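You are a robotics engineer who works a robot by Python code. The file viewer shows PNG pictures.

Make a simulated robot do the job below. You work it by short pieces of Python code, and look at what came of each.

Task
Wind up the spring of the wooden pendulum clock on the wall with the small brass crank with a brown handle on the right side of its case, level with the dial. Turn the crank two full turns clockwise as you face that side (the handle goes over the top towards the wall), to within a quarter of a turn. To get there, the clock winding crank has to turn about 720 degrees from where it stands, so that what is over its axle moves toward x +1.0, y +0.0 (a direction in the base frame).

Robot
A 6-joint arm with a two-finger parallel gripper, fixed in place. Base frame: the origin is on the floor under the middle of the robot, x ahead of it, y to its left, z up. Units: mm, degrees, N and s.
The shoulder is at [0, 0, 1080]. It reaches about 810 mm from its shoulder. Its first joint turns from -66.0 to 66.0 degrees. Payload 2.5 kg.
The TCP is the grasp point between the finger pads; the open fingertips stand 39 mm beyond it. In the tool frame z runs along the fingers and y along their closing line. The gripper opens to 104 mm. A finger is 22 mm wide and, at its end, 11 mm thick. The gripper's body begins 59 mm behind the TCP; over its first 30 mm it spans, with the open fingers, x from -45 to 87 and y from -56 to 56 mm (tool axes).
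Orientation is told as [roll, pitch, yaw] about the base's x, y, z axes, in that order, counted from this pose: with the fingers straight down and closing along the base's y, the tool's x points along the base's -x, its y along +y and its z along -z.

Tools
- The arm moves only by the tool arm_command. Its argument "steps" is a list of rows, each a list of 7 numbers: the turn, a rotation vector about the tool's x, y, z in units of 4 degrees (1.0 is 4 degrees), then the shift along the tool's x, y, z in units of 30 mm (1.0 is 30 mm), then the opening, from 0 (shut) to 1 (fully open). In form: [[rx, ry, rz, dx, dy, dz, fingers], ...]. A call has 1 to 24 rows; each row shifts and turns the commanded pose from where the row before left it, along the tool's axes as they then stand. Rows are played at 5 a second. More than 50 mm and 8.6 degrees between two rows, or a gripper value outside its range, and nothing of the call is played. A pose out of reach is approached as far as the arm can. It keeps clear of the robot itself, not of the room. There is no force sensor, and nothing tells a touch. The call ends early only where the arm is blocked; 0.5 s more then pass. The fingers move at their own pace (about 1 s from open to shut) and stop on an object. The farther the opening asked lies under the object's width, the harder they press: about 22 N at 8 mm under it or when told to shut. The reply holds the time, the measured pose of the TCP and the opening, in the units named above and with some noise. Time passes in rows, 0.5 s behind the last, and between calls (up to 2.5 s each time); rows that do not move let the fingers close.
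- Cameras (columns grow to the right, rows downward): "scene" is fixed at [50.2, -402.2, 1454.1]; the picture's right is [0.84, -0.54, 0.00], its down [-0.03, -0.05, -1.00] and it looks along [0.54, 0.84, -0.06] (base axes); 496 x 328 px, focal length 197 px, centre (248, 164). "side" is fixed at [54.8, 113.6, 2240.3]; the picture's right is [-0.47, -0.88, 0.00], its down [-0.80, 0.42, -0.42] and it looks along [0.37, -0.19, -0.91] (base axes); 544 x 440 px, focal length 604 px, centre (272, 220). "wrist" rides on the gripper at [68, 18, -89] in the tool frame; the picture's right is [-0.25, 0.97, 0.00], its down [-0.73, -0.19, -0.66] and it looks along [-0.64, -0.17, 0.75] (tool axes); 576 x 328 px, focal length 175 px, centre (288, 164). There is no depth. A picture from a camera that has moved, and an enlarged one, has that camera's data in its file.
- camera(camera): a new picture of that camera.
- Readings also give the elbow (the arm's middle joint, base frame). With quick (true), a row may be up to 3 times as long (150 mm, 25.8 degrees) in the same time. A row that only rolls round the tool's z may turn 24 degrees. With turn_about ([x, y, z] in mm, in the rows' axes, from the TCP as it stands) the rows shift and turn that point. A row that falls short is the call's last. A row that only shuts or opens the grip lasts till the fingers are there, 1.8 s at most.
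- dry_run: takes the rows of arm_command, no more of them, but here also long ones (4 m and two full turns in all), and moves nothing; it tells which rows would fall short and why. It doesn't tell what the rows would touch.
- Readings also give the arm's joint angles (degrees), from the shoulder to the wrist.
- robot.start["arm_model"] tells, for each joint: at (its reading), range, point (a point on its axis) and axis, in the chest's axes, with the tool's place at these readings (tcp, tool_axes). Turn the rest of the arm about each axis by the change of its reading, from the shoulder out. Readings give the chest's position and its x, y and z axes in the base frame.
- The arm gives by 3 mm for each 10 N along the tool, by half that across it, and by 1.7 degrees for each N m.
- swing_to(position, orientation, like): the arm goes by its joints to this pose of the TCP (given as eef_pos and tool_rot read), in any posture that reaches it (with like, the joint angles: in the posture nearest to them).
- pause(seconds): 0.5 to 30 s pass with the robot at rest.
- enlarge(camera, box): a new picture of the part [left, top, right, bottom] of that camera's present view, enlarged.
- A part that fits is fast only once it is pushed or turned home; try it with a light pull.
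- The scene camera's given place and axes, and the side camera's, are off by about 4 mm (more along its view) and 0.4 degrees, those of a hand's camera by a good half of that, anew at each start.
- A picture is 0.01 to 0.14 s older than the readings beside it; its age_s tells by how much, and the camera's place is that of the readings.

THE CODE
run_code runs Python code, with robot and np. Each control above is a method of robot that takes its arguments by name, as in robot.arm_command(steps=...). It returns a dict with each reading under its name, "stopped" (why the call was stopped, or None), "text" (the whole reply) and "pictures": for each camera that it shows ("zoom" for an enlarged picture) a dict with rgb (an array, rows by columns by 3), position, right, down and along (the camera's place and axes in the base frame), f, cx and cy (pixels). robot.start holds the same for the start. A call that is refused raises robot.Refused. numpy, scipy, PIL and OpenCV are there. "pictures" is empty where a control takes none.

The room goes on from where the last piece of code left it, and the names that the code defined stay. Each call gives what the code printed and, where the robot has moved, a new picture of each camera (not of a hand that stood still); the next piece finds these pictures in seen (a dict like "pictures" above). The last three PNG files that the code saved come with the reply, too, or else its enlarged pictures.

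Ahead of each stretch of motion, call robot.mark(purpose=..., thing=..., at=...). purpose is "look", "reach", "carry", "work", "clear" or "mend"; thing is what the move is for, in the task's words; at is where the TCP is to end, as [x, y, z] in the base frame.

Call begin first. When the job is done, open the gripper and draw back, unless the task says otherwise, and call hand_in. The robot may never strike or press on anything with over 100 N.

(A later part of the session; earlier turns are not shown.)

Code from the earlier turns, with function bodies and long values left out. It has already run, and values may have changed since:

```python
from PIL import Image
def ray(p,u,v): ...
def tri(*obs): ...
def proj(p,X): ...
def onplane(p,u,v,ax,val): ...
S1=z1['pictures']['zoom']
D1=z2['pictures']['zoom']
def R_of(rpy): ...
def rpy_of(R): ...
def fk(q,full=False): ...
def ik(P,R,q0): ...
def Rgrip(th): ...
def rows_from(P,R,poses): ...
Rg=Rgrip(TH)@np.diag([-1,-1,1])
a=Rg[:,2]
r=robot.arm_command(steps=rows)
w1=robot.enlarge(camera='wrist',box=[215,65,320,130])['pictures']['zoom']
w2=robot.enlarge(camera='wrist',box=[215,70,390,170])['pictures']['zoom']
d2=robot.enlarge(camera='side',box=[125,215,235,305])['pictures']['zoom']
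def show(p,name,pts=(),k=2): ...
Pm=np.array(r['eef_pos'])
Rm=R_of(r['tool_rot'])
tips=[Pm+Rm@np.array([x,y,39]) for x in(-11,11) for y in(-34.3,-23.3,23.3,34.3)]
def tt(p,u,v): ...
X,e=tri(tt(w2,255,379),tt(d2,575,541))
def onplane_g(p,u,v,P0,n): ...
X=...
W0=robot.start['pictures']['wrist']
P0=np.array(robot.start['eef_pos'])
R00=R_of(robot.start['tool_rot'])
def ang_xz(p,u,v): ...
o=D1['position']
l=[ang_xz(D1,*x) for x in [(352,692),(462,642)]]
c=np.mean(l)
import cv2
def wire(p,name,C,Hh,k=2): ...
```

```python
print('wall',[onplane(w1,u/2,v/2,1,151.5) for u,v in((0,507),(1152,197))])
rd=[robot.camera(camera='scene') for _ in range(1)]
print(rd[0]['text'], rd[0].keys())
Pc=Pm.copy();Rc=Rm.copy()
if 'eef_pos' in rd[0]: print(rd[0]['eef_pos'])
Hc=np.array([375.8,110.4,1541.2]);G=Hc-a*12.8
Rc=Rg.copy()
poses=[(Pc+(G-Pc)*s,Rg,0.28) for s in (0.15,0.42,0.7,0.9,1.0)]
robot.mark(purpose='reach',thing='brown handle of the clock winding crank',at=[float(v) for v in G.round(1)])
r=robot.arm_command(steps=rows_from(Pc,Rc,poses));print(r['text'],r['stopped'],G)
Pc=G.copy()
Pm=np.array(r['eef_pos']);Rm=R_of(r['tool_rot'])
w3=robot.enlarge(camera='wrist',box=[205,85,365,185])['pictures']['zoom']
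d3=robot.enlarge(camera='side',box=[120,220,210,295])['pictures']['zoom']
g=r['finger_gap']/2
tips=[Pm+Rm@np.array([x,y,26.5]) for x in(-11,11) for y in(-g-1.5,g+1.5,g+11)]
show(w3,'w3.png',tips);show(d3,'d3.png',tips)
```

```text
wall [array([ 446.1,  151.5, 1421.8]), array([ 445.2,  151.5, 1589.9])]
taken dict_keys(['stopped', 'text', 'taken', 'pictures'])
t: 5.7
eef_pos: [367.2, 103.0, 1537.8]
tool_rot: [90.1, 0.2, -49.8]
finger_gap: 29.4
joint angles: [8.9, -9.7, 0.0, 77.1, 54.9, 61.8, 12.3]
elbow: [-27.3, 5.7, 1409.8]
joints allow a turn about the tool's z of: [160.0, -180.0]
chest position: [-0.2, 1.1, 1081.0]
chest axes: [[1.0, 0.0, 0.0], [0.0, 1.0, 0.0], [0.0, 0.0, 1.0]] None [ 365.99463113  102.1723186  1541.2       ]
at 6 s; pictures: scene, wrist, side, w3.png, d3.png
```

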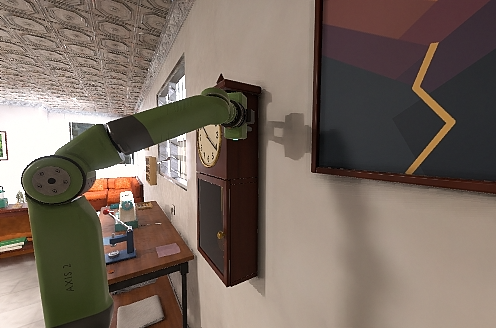

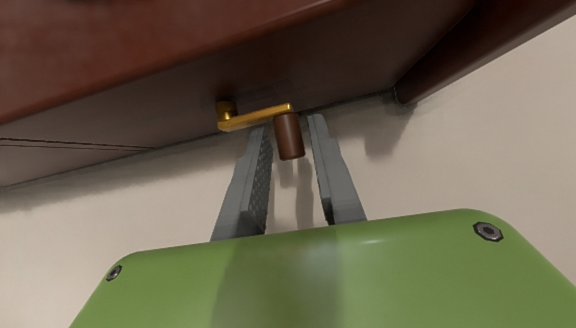

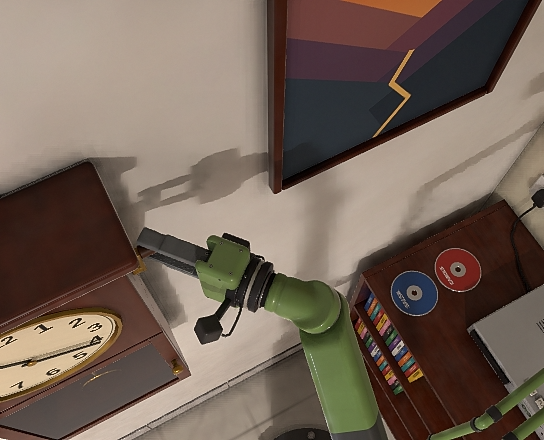

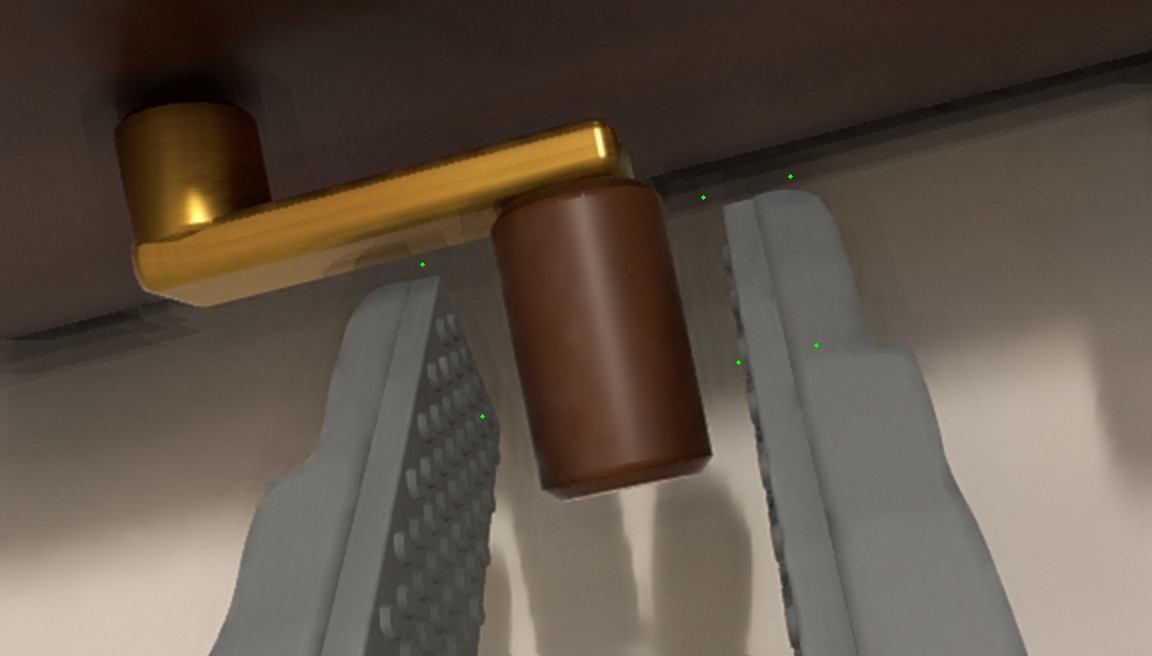

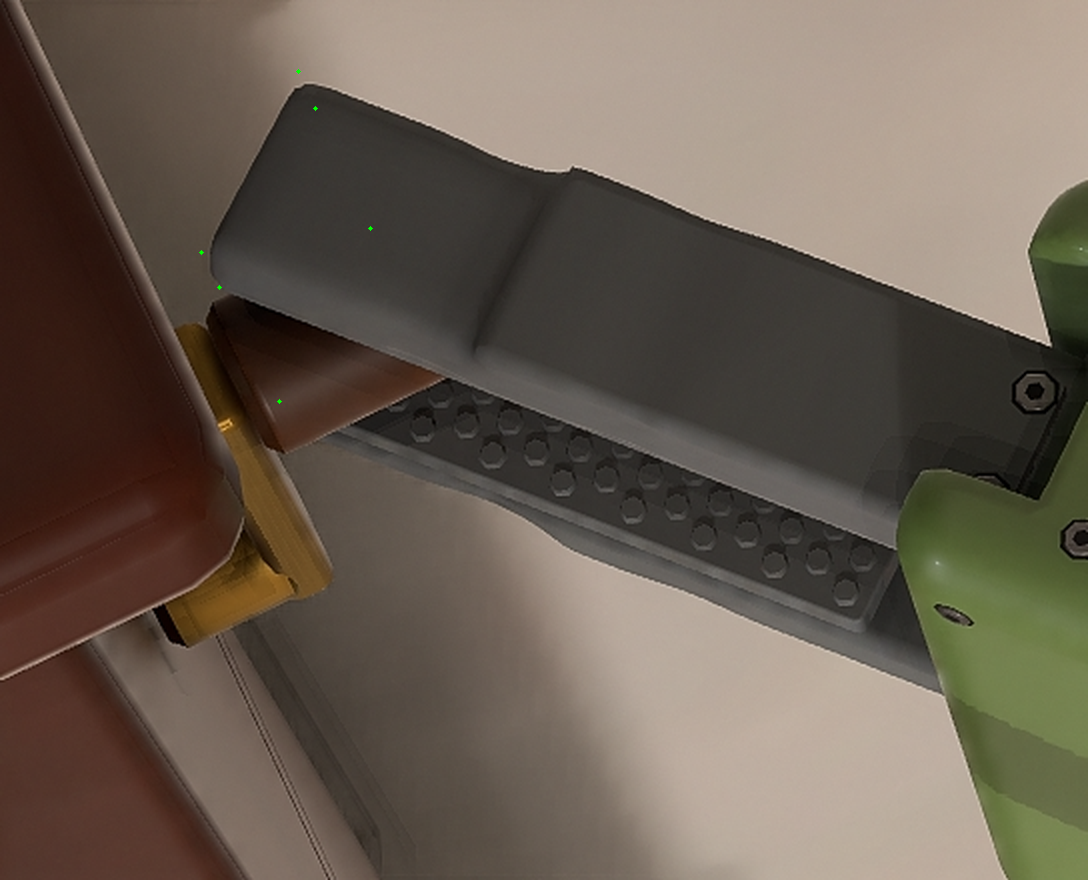

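```python
print(w3['position'])
o=w3['position'];obs={}
for nm,L,Rr in (('handle',[(492,232),(541,485)],[(662,200),(711,455)]),('axle',[(115,130),(134,240)],[(257,120),(270,200)])):
    l=[ang_xz(w3,*x) for x in L];rr=[ang_xz(w3,*x) for x in Rr]
    c=(np.mean(l)+np.mean(rr))/2;h=(np.mean(rr)-np.mean(l))/2
    for x in (374,376):
        print(nm,np.degrees(l).round(2),np.degrees(rr).round(2),'x',x,'z',round(o[2]+(x-o[0])*np.tan(c),2),'rad',round((x-o[0])/np.cos(c)*np.sin(h),2))
for nm,p,u,v,x in (('w lower',w3,439,277,11),('w upper',w3,724,207,11)):
    X=onplane_g(p,u/2,v/2,Pm+Rm[:,0]*x,Rm[:,0]);print(nm,(Rm.T@(X-Pm)).round(1),X.round(1))
for nm,p,u,v,y in (('d lower back',d3,862,621,-g-1),):
    X=onplane_g(p,u/2,v/2,Pm+Rm[:,1]*y,Rm[:,1]);print(nm,(Rm.T@(X-Pm)).round(1))
print('arm face',[onplane(w3,u/2,v/2,0,369.5) for u,v in((145,290),(610,168))],'handle end',onplane(w3,630/2,483/2,0,376))
print('fk',fk(r['joint angles'])[0]+np.array([-.2,1.1,1]))
```

```text
[ 254.5   96.2 1557. ]
handle [-11.94 -11.99] [-3.32 -3.4 ] x 374 z 1540.92 rad 9.05
handle [-11.94 -11.99] [-3.32 -3.4 ] x 376 z 1540.65 rad 9.2
axle [-28.7  -28.82] [-22.17 -22.3 ] x 374 z 1500.0 rad 7.53
axle [-28.7  -28.82] [-22.17 -22.3 ] x 376 z 1499.05 rad 7.66
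w lower [ 11.  -13.7  22.4] [ 377.2  125.9 1524.2]
w upper [11.  18.3 23. ] [ 377.7  126.2 1556.1]
d lower back [ 10.3 -15.7 -43.1]
arm face [array([ 369.5,  130.1, 1493.8]), array([ 369.5,  130.7, 1545.8])] handle end [ 376.    99.4 1540.8]
fk [ 366.56568093  103.1059121  1539.92984942]
at 6 s; pictures: none, as the robot has not moved
```

```python
G2=Pc+np.array([3.0,0.8,0.6])
robot.mark(purpose='reach',thing='brown handle of the clock winding crank',at=[float(v) for v in G2.round(1)])
r=robot.arm_command(steps=rows_from(Pc,Rc,[(G2,Rg,0.2),(G2,Rg,0.0)]));print(r['text'],r['stopped'],G2)
Pc=G2.copy()
def look(tag,wb=[205,85,365,185],db=[115,205,215,300]):
    w=robot.enlarge(camera='wrist',box=wb)['pictures']['zoom']
    d=robot.enlarge(camera='side',box=db)['pictures']['zoom']
    show(w,'w_%s.png'%tag);show(d,'d_%s.png'%tag);print('cam',w['position'],'fk',(fk(r['joint angles'])[0]+np.array([-.2,1.1,1])).round(1))
    return w,d
w4,d4=look('grip')
```

```text
t: 6.3
eef_pos: [369.3, 103.7, 1540.5]
tool_rot: [90.1, 0.2, -49.8]
finger_gap: 17.9
joint angles: [8.6, -9.2, 0.0, 76.3, 54.6, 61.7, 12.8]
elbow: [-24.4, 8.4, 1411.5]
joints allow a turn about the tool's z of: [160.0, -180.0]
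chest position: [-0.2, 1.1, 1081.0]
chest axes: [[1.0, 0.0, 0.0], [0.0, 1.0, 0.0], [0.0, 0.0, 1.0]] None [ 368.99463113  102.9723186  1541.8       ]
cam [ 258.2   98.  1557.7] fk [ 368.7  104.1 1541.4]
at 6 s; pictures: scene, wrist, side, w_grip.png, d_grip.png
```

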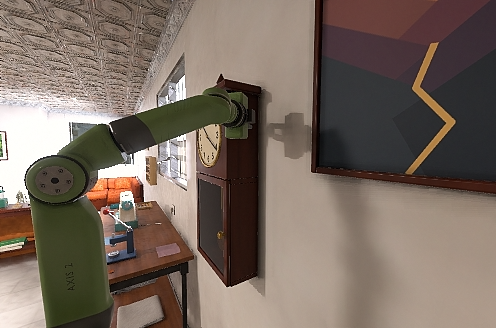

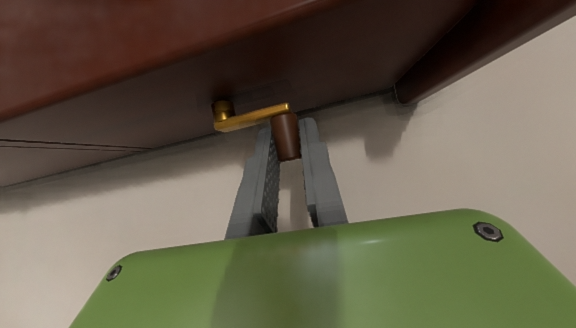

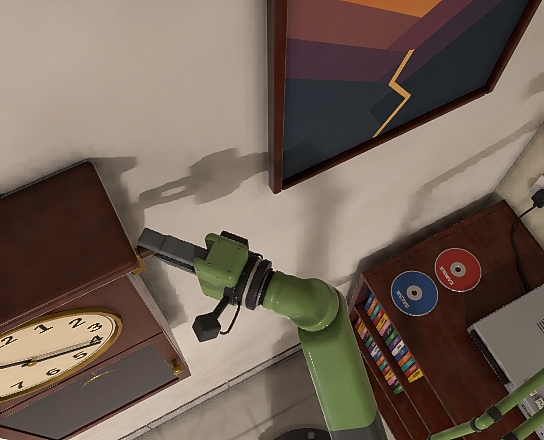

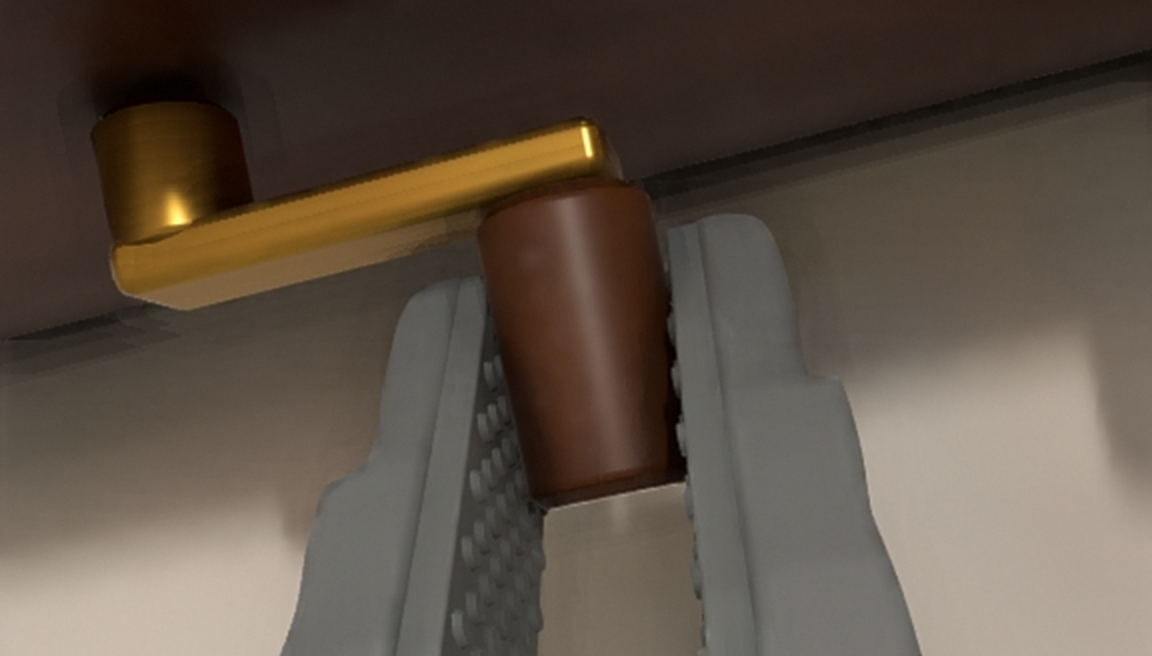

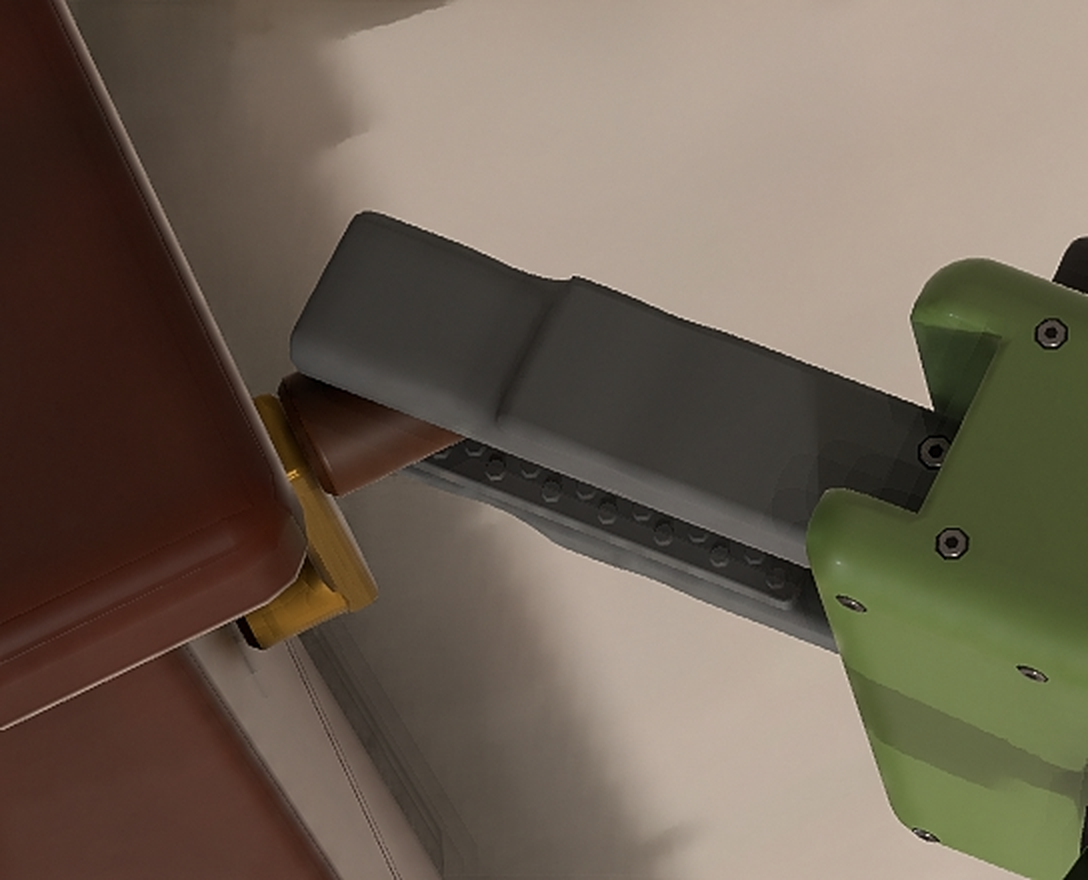

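```python
RAD=41.2;C0=G2-np.array([0,0,RAD])
def onc(d): t=np.radians(d);return C0+RAD*np.array([np.sin(t),0,np.cos(t)])
def wind(angs):
    global Pc,r
    poses=[(onc(d),Rg,0.0) for d in angs]
    robot.mark(purpose='work',thing='clock winding crank',at=[float(v) for v in poses[-1][0].round(1)])
    r=robot.arm_command(steps=rows_from(Pc,Rg,poses));print(r['text'],r['stopped'],poses[-1][0])
    Pc=poses[-1][0].copy()
wind([6,16,29,43,57,71,85,99,113,127,141,155,169,180])
w5,d5=look('180',wb=[230,75,390,175],db=[115,215,215,310])
```

```text
t: 9.5
eef_pos: [372.0, 103.0, 1458.5]
tool_rot: [90.1, 0.1, -50.3]
finger_gap: 17.9
joint angles: [8.2, -14.0, 0.0, 98.4, 70.0, 56.2, -7.3]
elbow: [-55.8, 7.2, 1406.4]
joints allow a turn about the tool's z of: [180.0, -160.0]
chest position: [-0.1, 1.0, 1081.0]
chest axes: [[1.0, 0.0, -0.0001], [0.0, 1.0, 0.0001], [0.0001, -0.0001, 1.0]] None [ 368.99463113  102.9723186  1459.4       ]
cam [ 259.9   97.9 1478.3] fk [ 370.7  103.9 1461.5]
at 10 s; pictures: scene, wrist, side, w_180.png, d_180.png
```

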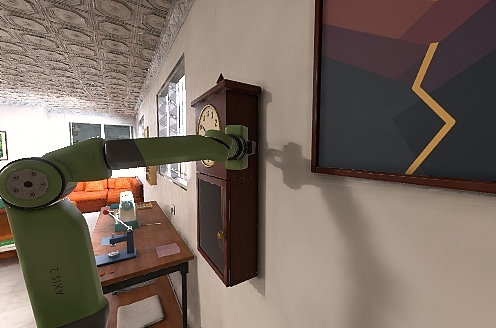

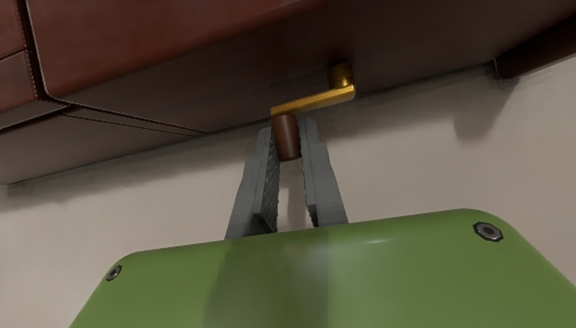

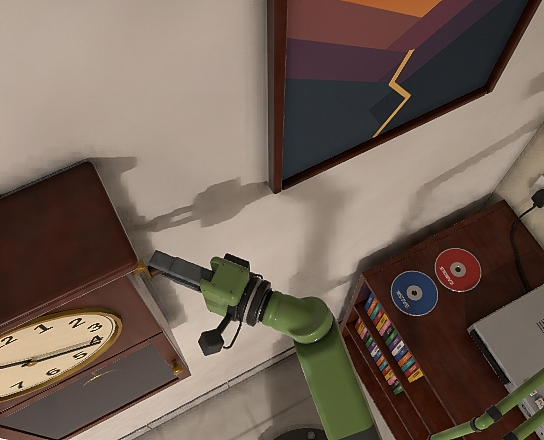

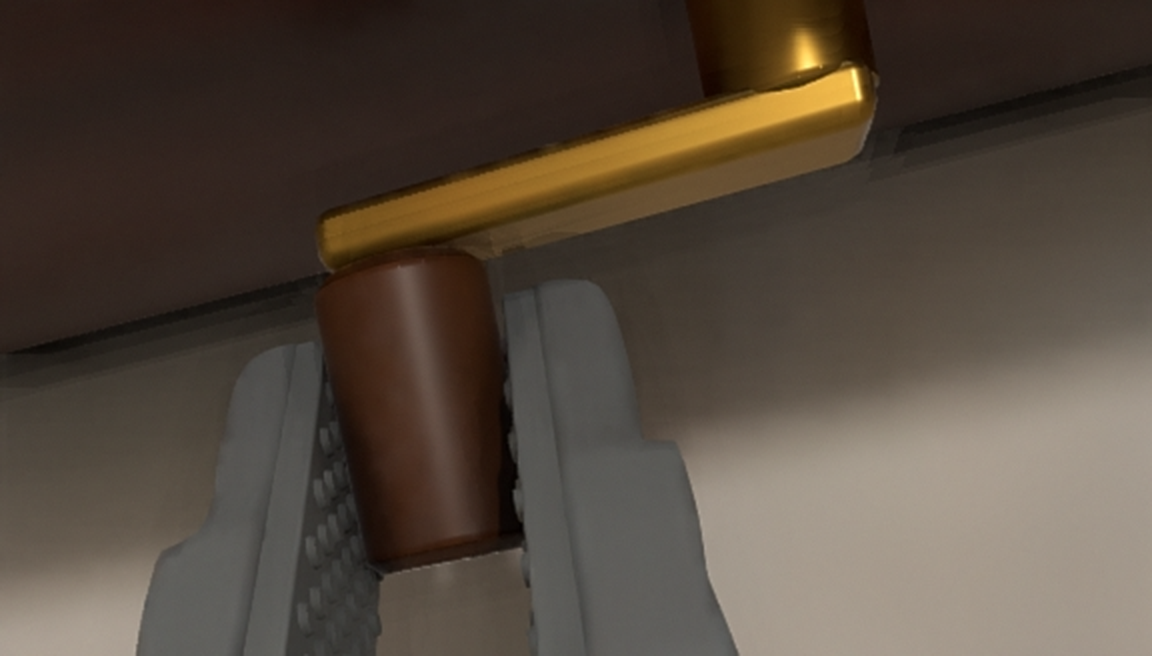

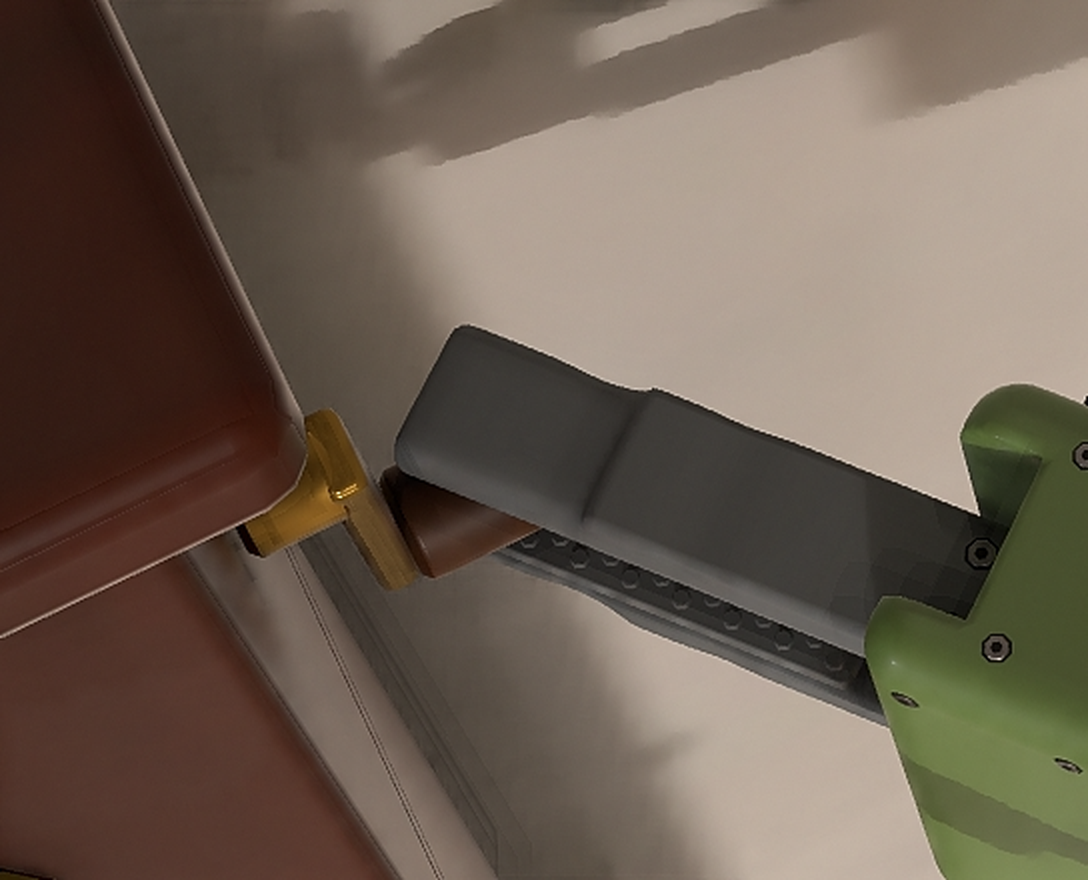

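```python
st=np.array([9,14]+[15.7]*21+[11]);st=st*360/st.sum()
wind(list(180+np.cumsum(st)))
w6,d6=look('540',wb=[230,75,390,175],db=[115,215,215,310])
```

```text
t: 14.8
eef_pos: [370.5, 102.2, 1460.0]
tool_rot: [90.1, 0.1, -50.3]
finger_gap: 17.7
joint angles: [8.2, -14.1, 0.0, 98.4, 70.0, 56.2, -7.3]
elbow: [-55.8, 7.2, 1406.4]
joints allow a turn about the tool's z of: [180.0, -160.0]
chest position: [-0.1, 1.1, 1081.0]
chest axes: [[1.0, 0.0, -0.0001], [0.0, 1.0, 0.0], [0.0001, 0.0, 1.0]] None [ 368.99463113  102.9723186  1459.4       ]
cam [ 258.    98.7 1479.5] fk [ 370.1  104.  1462.1]
at 15 s; pictures: scene, wrist, side, w_540.png, d_540.png
```

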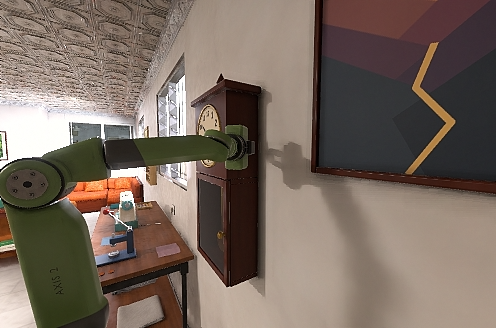

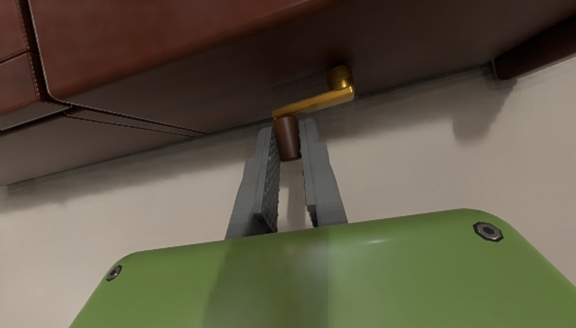

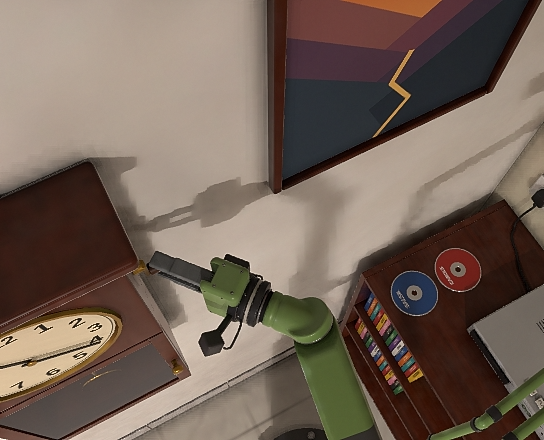

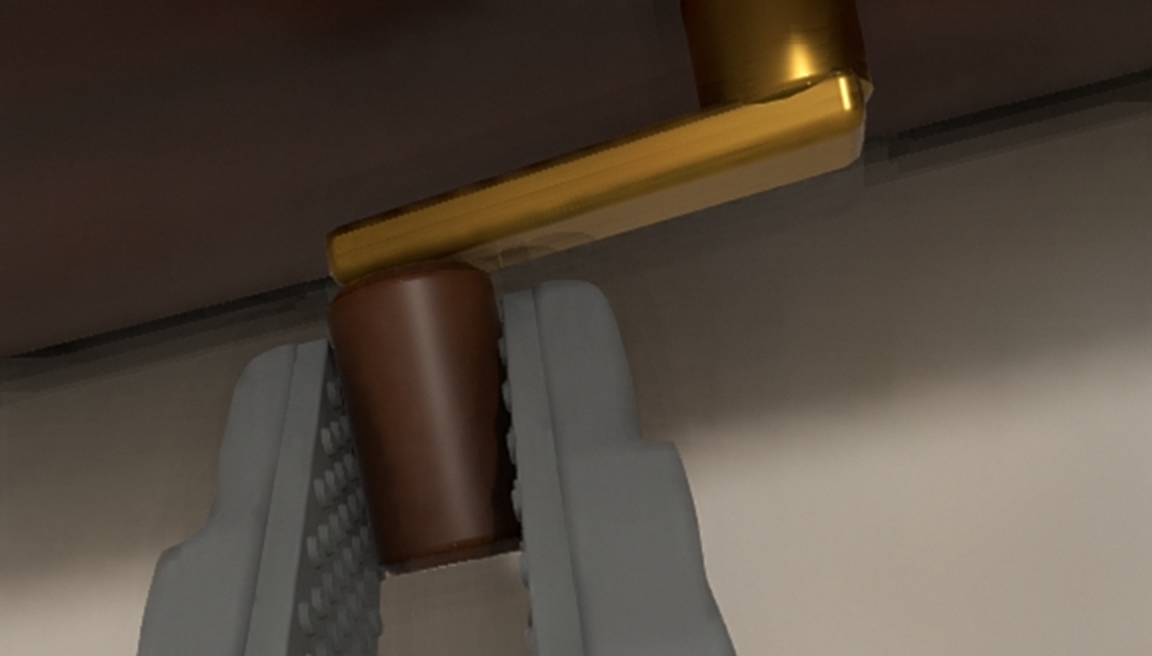

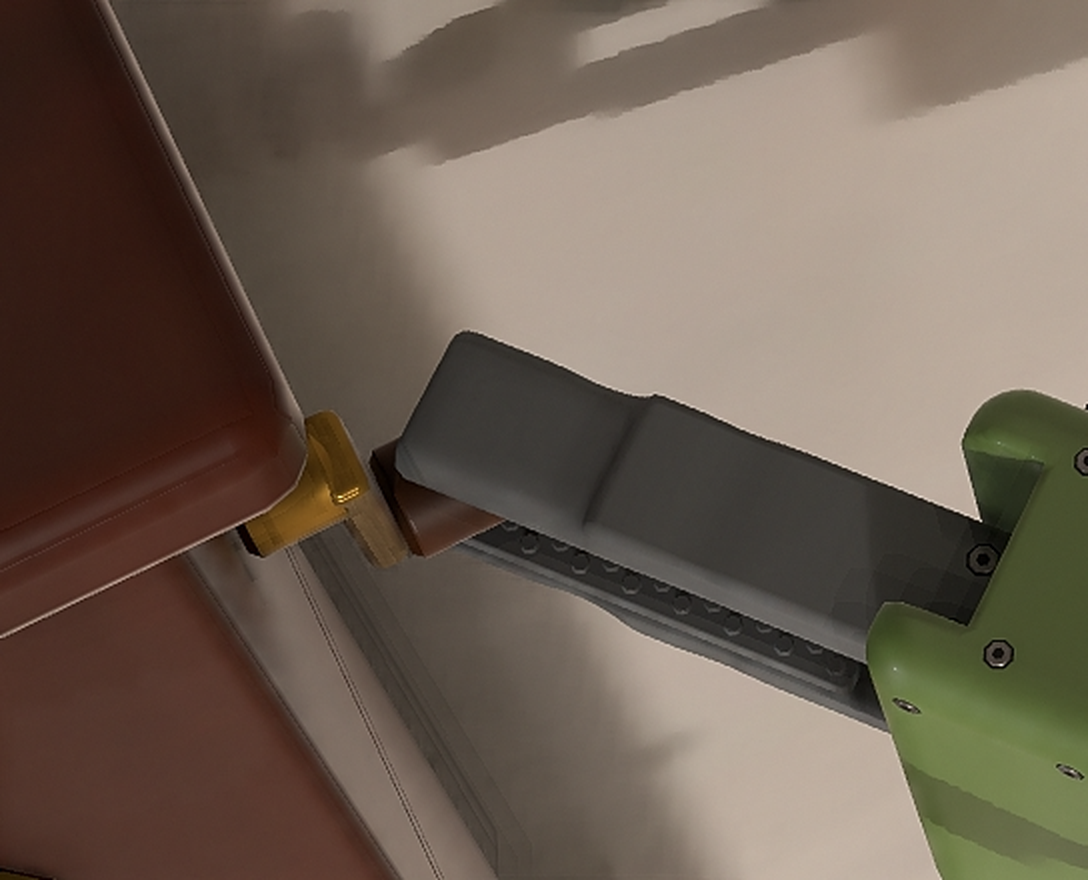

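```python
for nm,p,u,v,z in (('0',d4,335,494,1541),('180',d5,433,577,1459),('540',d6,422,556,1459)):
    c=ang_xz(p,u,v);o=p['position'];print(nm,'handle x',round(o[0]+(z-o[2])/np.tan(c)+9/abs(np.sin(c)),1))
for nm,p,u,v,z in (('0',d4,366,211,1541+18),('180',d5,466,325,1459+18),('540',d6,466,331,1459+18)):
    print(nm,'far tip corner',onplane(p,u/2,v/2,2,z))
```

```text
0 handle x 376.3
180 handle x 380.4
540 handle x 384.1
0 far tip corner [ 393.7  110.6 1559. ]
180 far tip corner [ 397.   110.1 1477. ]
540 far tip corner [ 396.2  110.5 1477. ]
at 15 s; pictures: none, as the robot has not moved
```

```python
C0=C0-np.array([4.0,0,0])
st=np.array([8,12]+[14]*11+[11,6.]);st=st*(724-534.4)/st.sum()
wind(list(534.4+np.cumsum(st)))
w7,d7=look('720')
```

```text
t: 18.3
eef_pos: [366.1, 101.8, 1540.2]
tool_rot: [89.7, 0.3, -50.0]
finger_gap: 18.0
joint angles: [8.6, -9.8, 0.0, 76.6, 53.9, 61.7, 13.5]
elbow: [-31.1, 3.5, 1408.3]
joints allow a turn about the tool's z of: [160.0, -180.0]
chest position: [-0.3, 1.0, 1081.0]
chest axes: [[1.0, 0.0, 0.0001], [0.0, 1.0, 0.0001], [-0.0001, -0.0001, 1.0]] None [ 367.86859785  102.9723186  1541.69963887]
cam [ 254.5   97.4 1560.2] fk [ 365.2  104.  1541.4]
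at 18 s; pictures: scene, wrist, side, w_720.png, d_720.png
```

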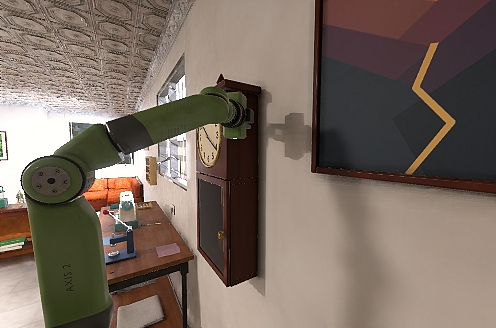

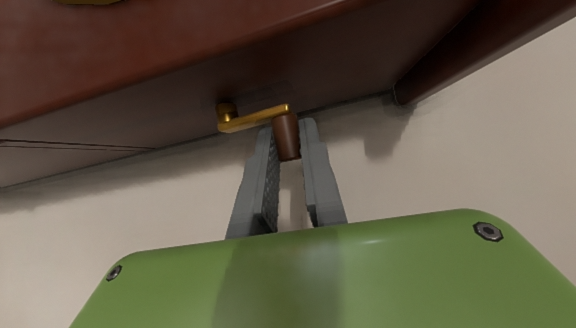

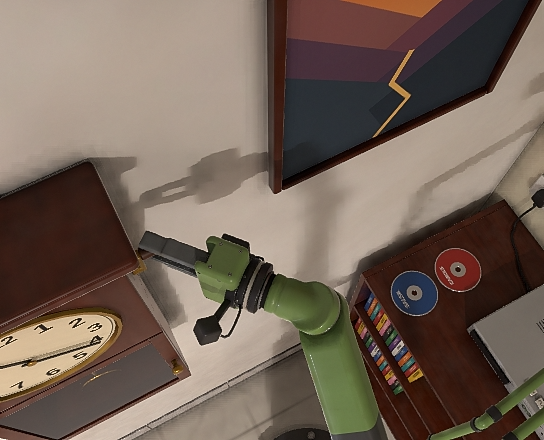

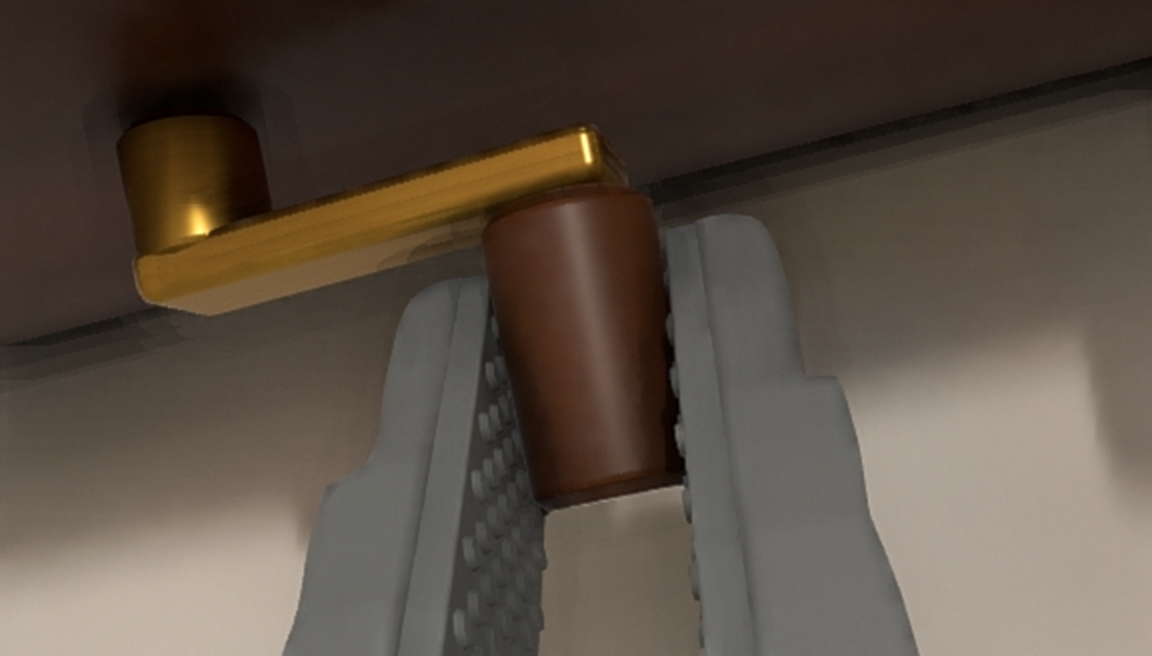

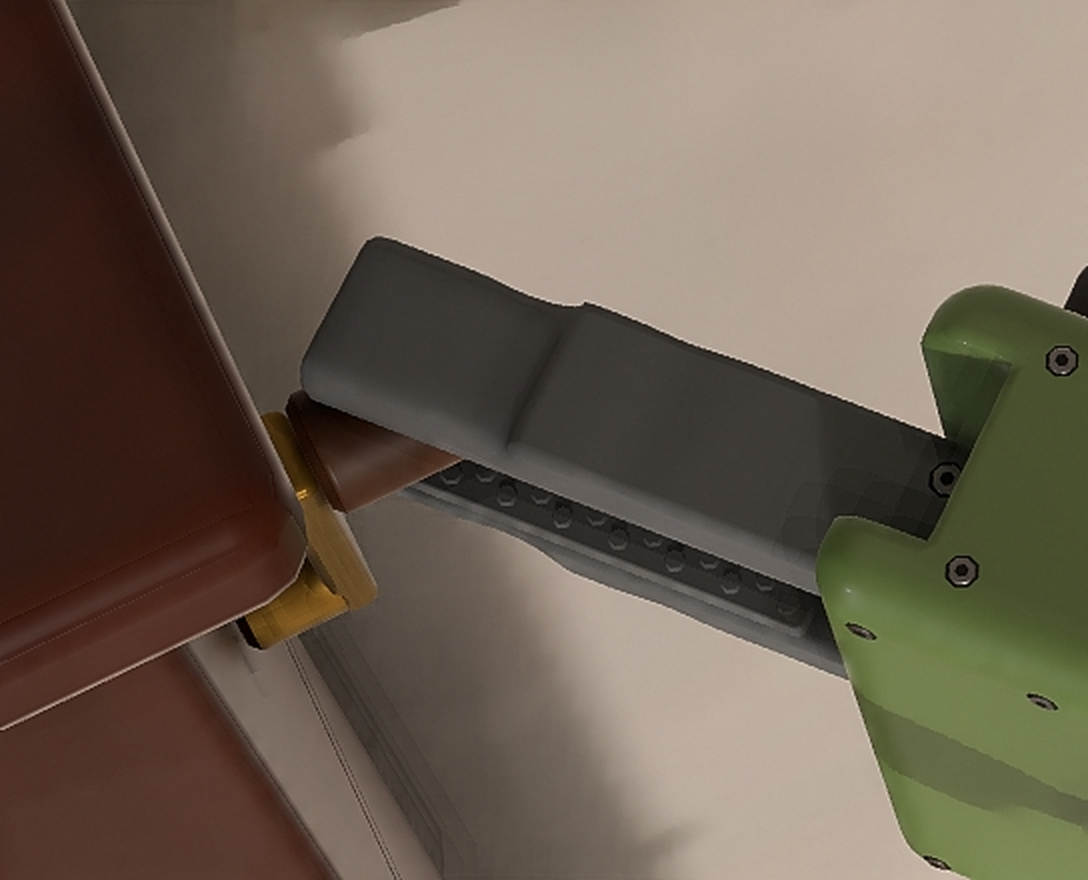

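```python
poses=[(Pc-a*1.0,Rg,0.33),(Pc-a*3,Rg,0.33),(Pc-a*12,Rg,0.4),(Pc-a*32,Rg,0.6),(Pc-a*58,Rg,1.0),(Pc-a*82,Rg,1.0),(Pc-a*98,Rg,1.0),(Pc-a*105,Rg,1.0)]
robot.mark(purpose='clear',thing='clock winding crank',at=[float(v) for v in poses[-1][0].round(1)])
r=robot.arm_command(steps=rows_from(Pc,Rg,poses));print(r['text'],r['stopped'])
Pc=poses[-1][0].copy()
dA=robot.enlarge(camera='side',box=[110,220,190,290])['pictures']['zoom']
print(robot.pause(seconds=2)['text'])
dB=robot.enlarge(camera='side',box=[110,220,190,290])['pictures']['zoom']
wB=robot.enlarge(camera='wrist',box=[215,60,335,135])['pictures']['zoom']
Image.fromarray(np.hstack([D1['rgb'],dA['rgb'],dB['rgb']])).save('cmp.png');show(wB,'wB.png')
```

```text
t: 20.3
eef_pos: [287.4, 34.6, 1541.1]
tool_rot: [90.1, -0.2, -50.0]
finger_gap: 103.7
joint angles: [37.8, -17.3, 0.0, 82.6, 56.4, 94.7, -3.5]
elbow: [-58.3, 46.8, 1401.5]
joints allow a turn about the tool's z of: [170.0, -170.0]
chest position: [-0.2, 1.1, 1081.0]
chest axes: [[1.0, 0.0, 0.0], [0.0, 1.0, 0.0], [0.0, 0.0, 1.0]] None
t: 22.3
eef_pos: [287.6, 34.8, 1541.1]
tool_rot: [90.0, -0.2, -50.0]
finger_gap: 103.7
joint angles: [37.7, -17.3, 0.0, 82.5, 56.4, 94.6, -3.4]
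elbow: [-58.3, 46.8, 1401.5]
chest position: [-0.2, 1.1, 1081.0]
chest axes: [[1.0, 0.0, 0.0], [0.0, 1.0, 0.0], [0.0, 0.0, 1.0]]
at 22 s; pictures: scene, wrist, side, cmp.png, wB.png
```

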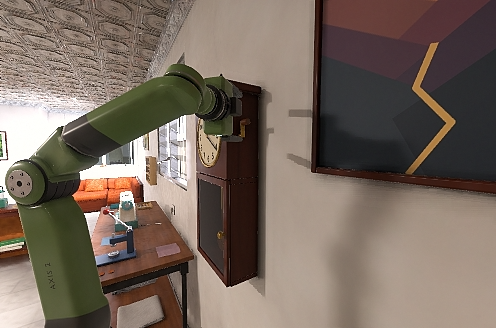

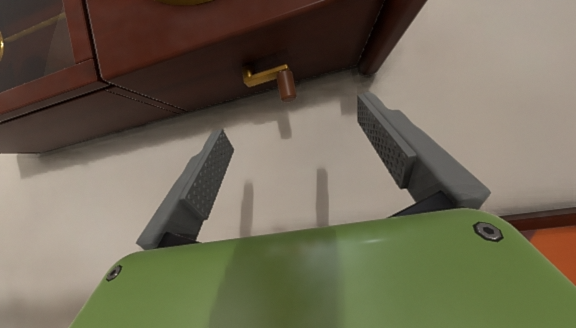

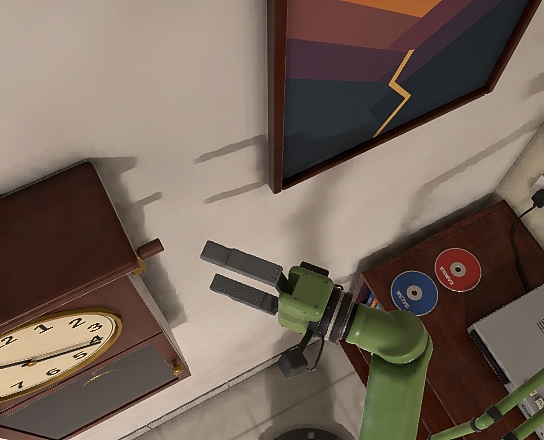

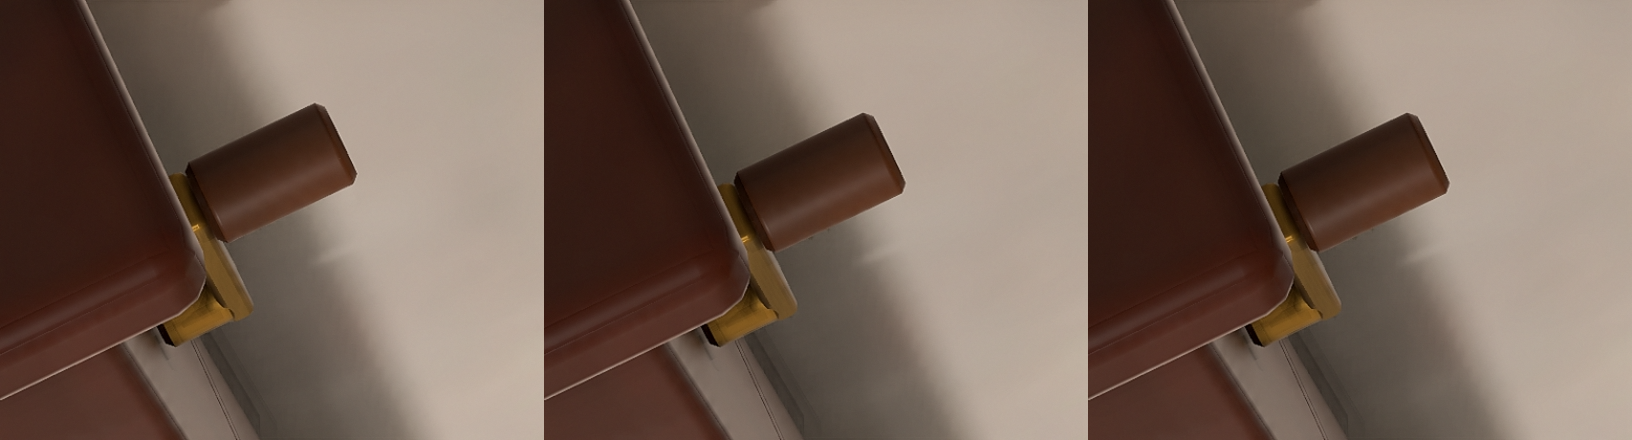

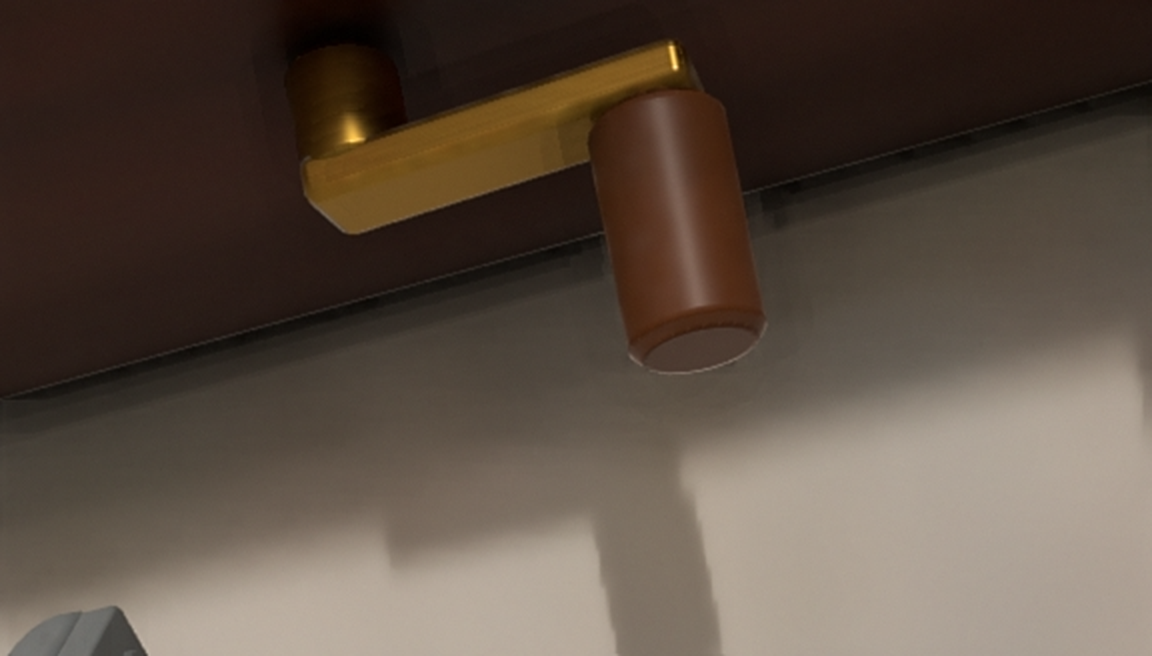

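Request:
hand_in()

```text
Handed in.
```

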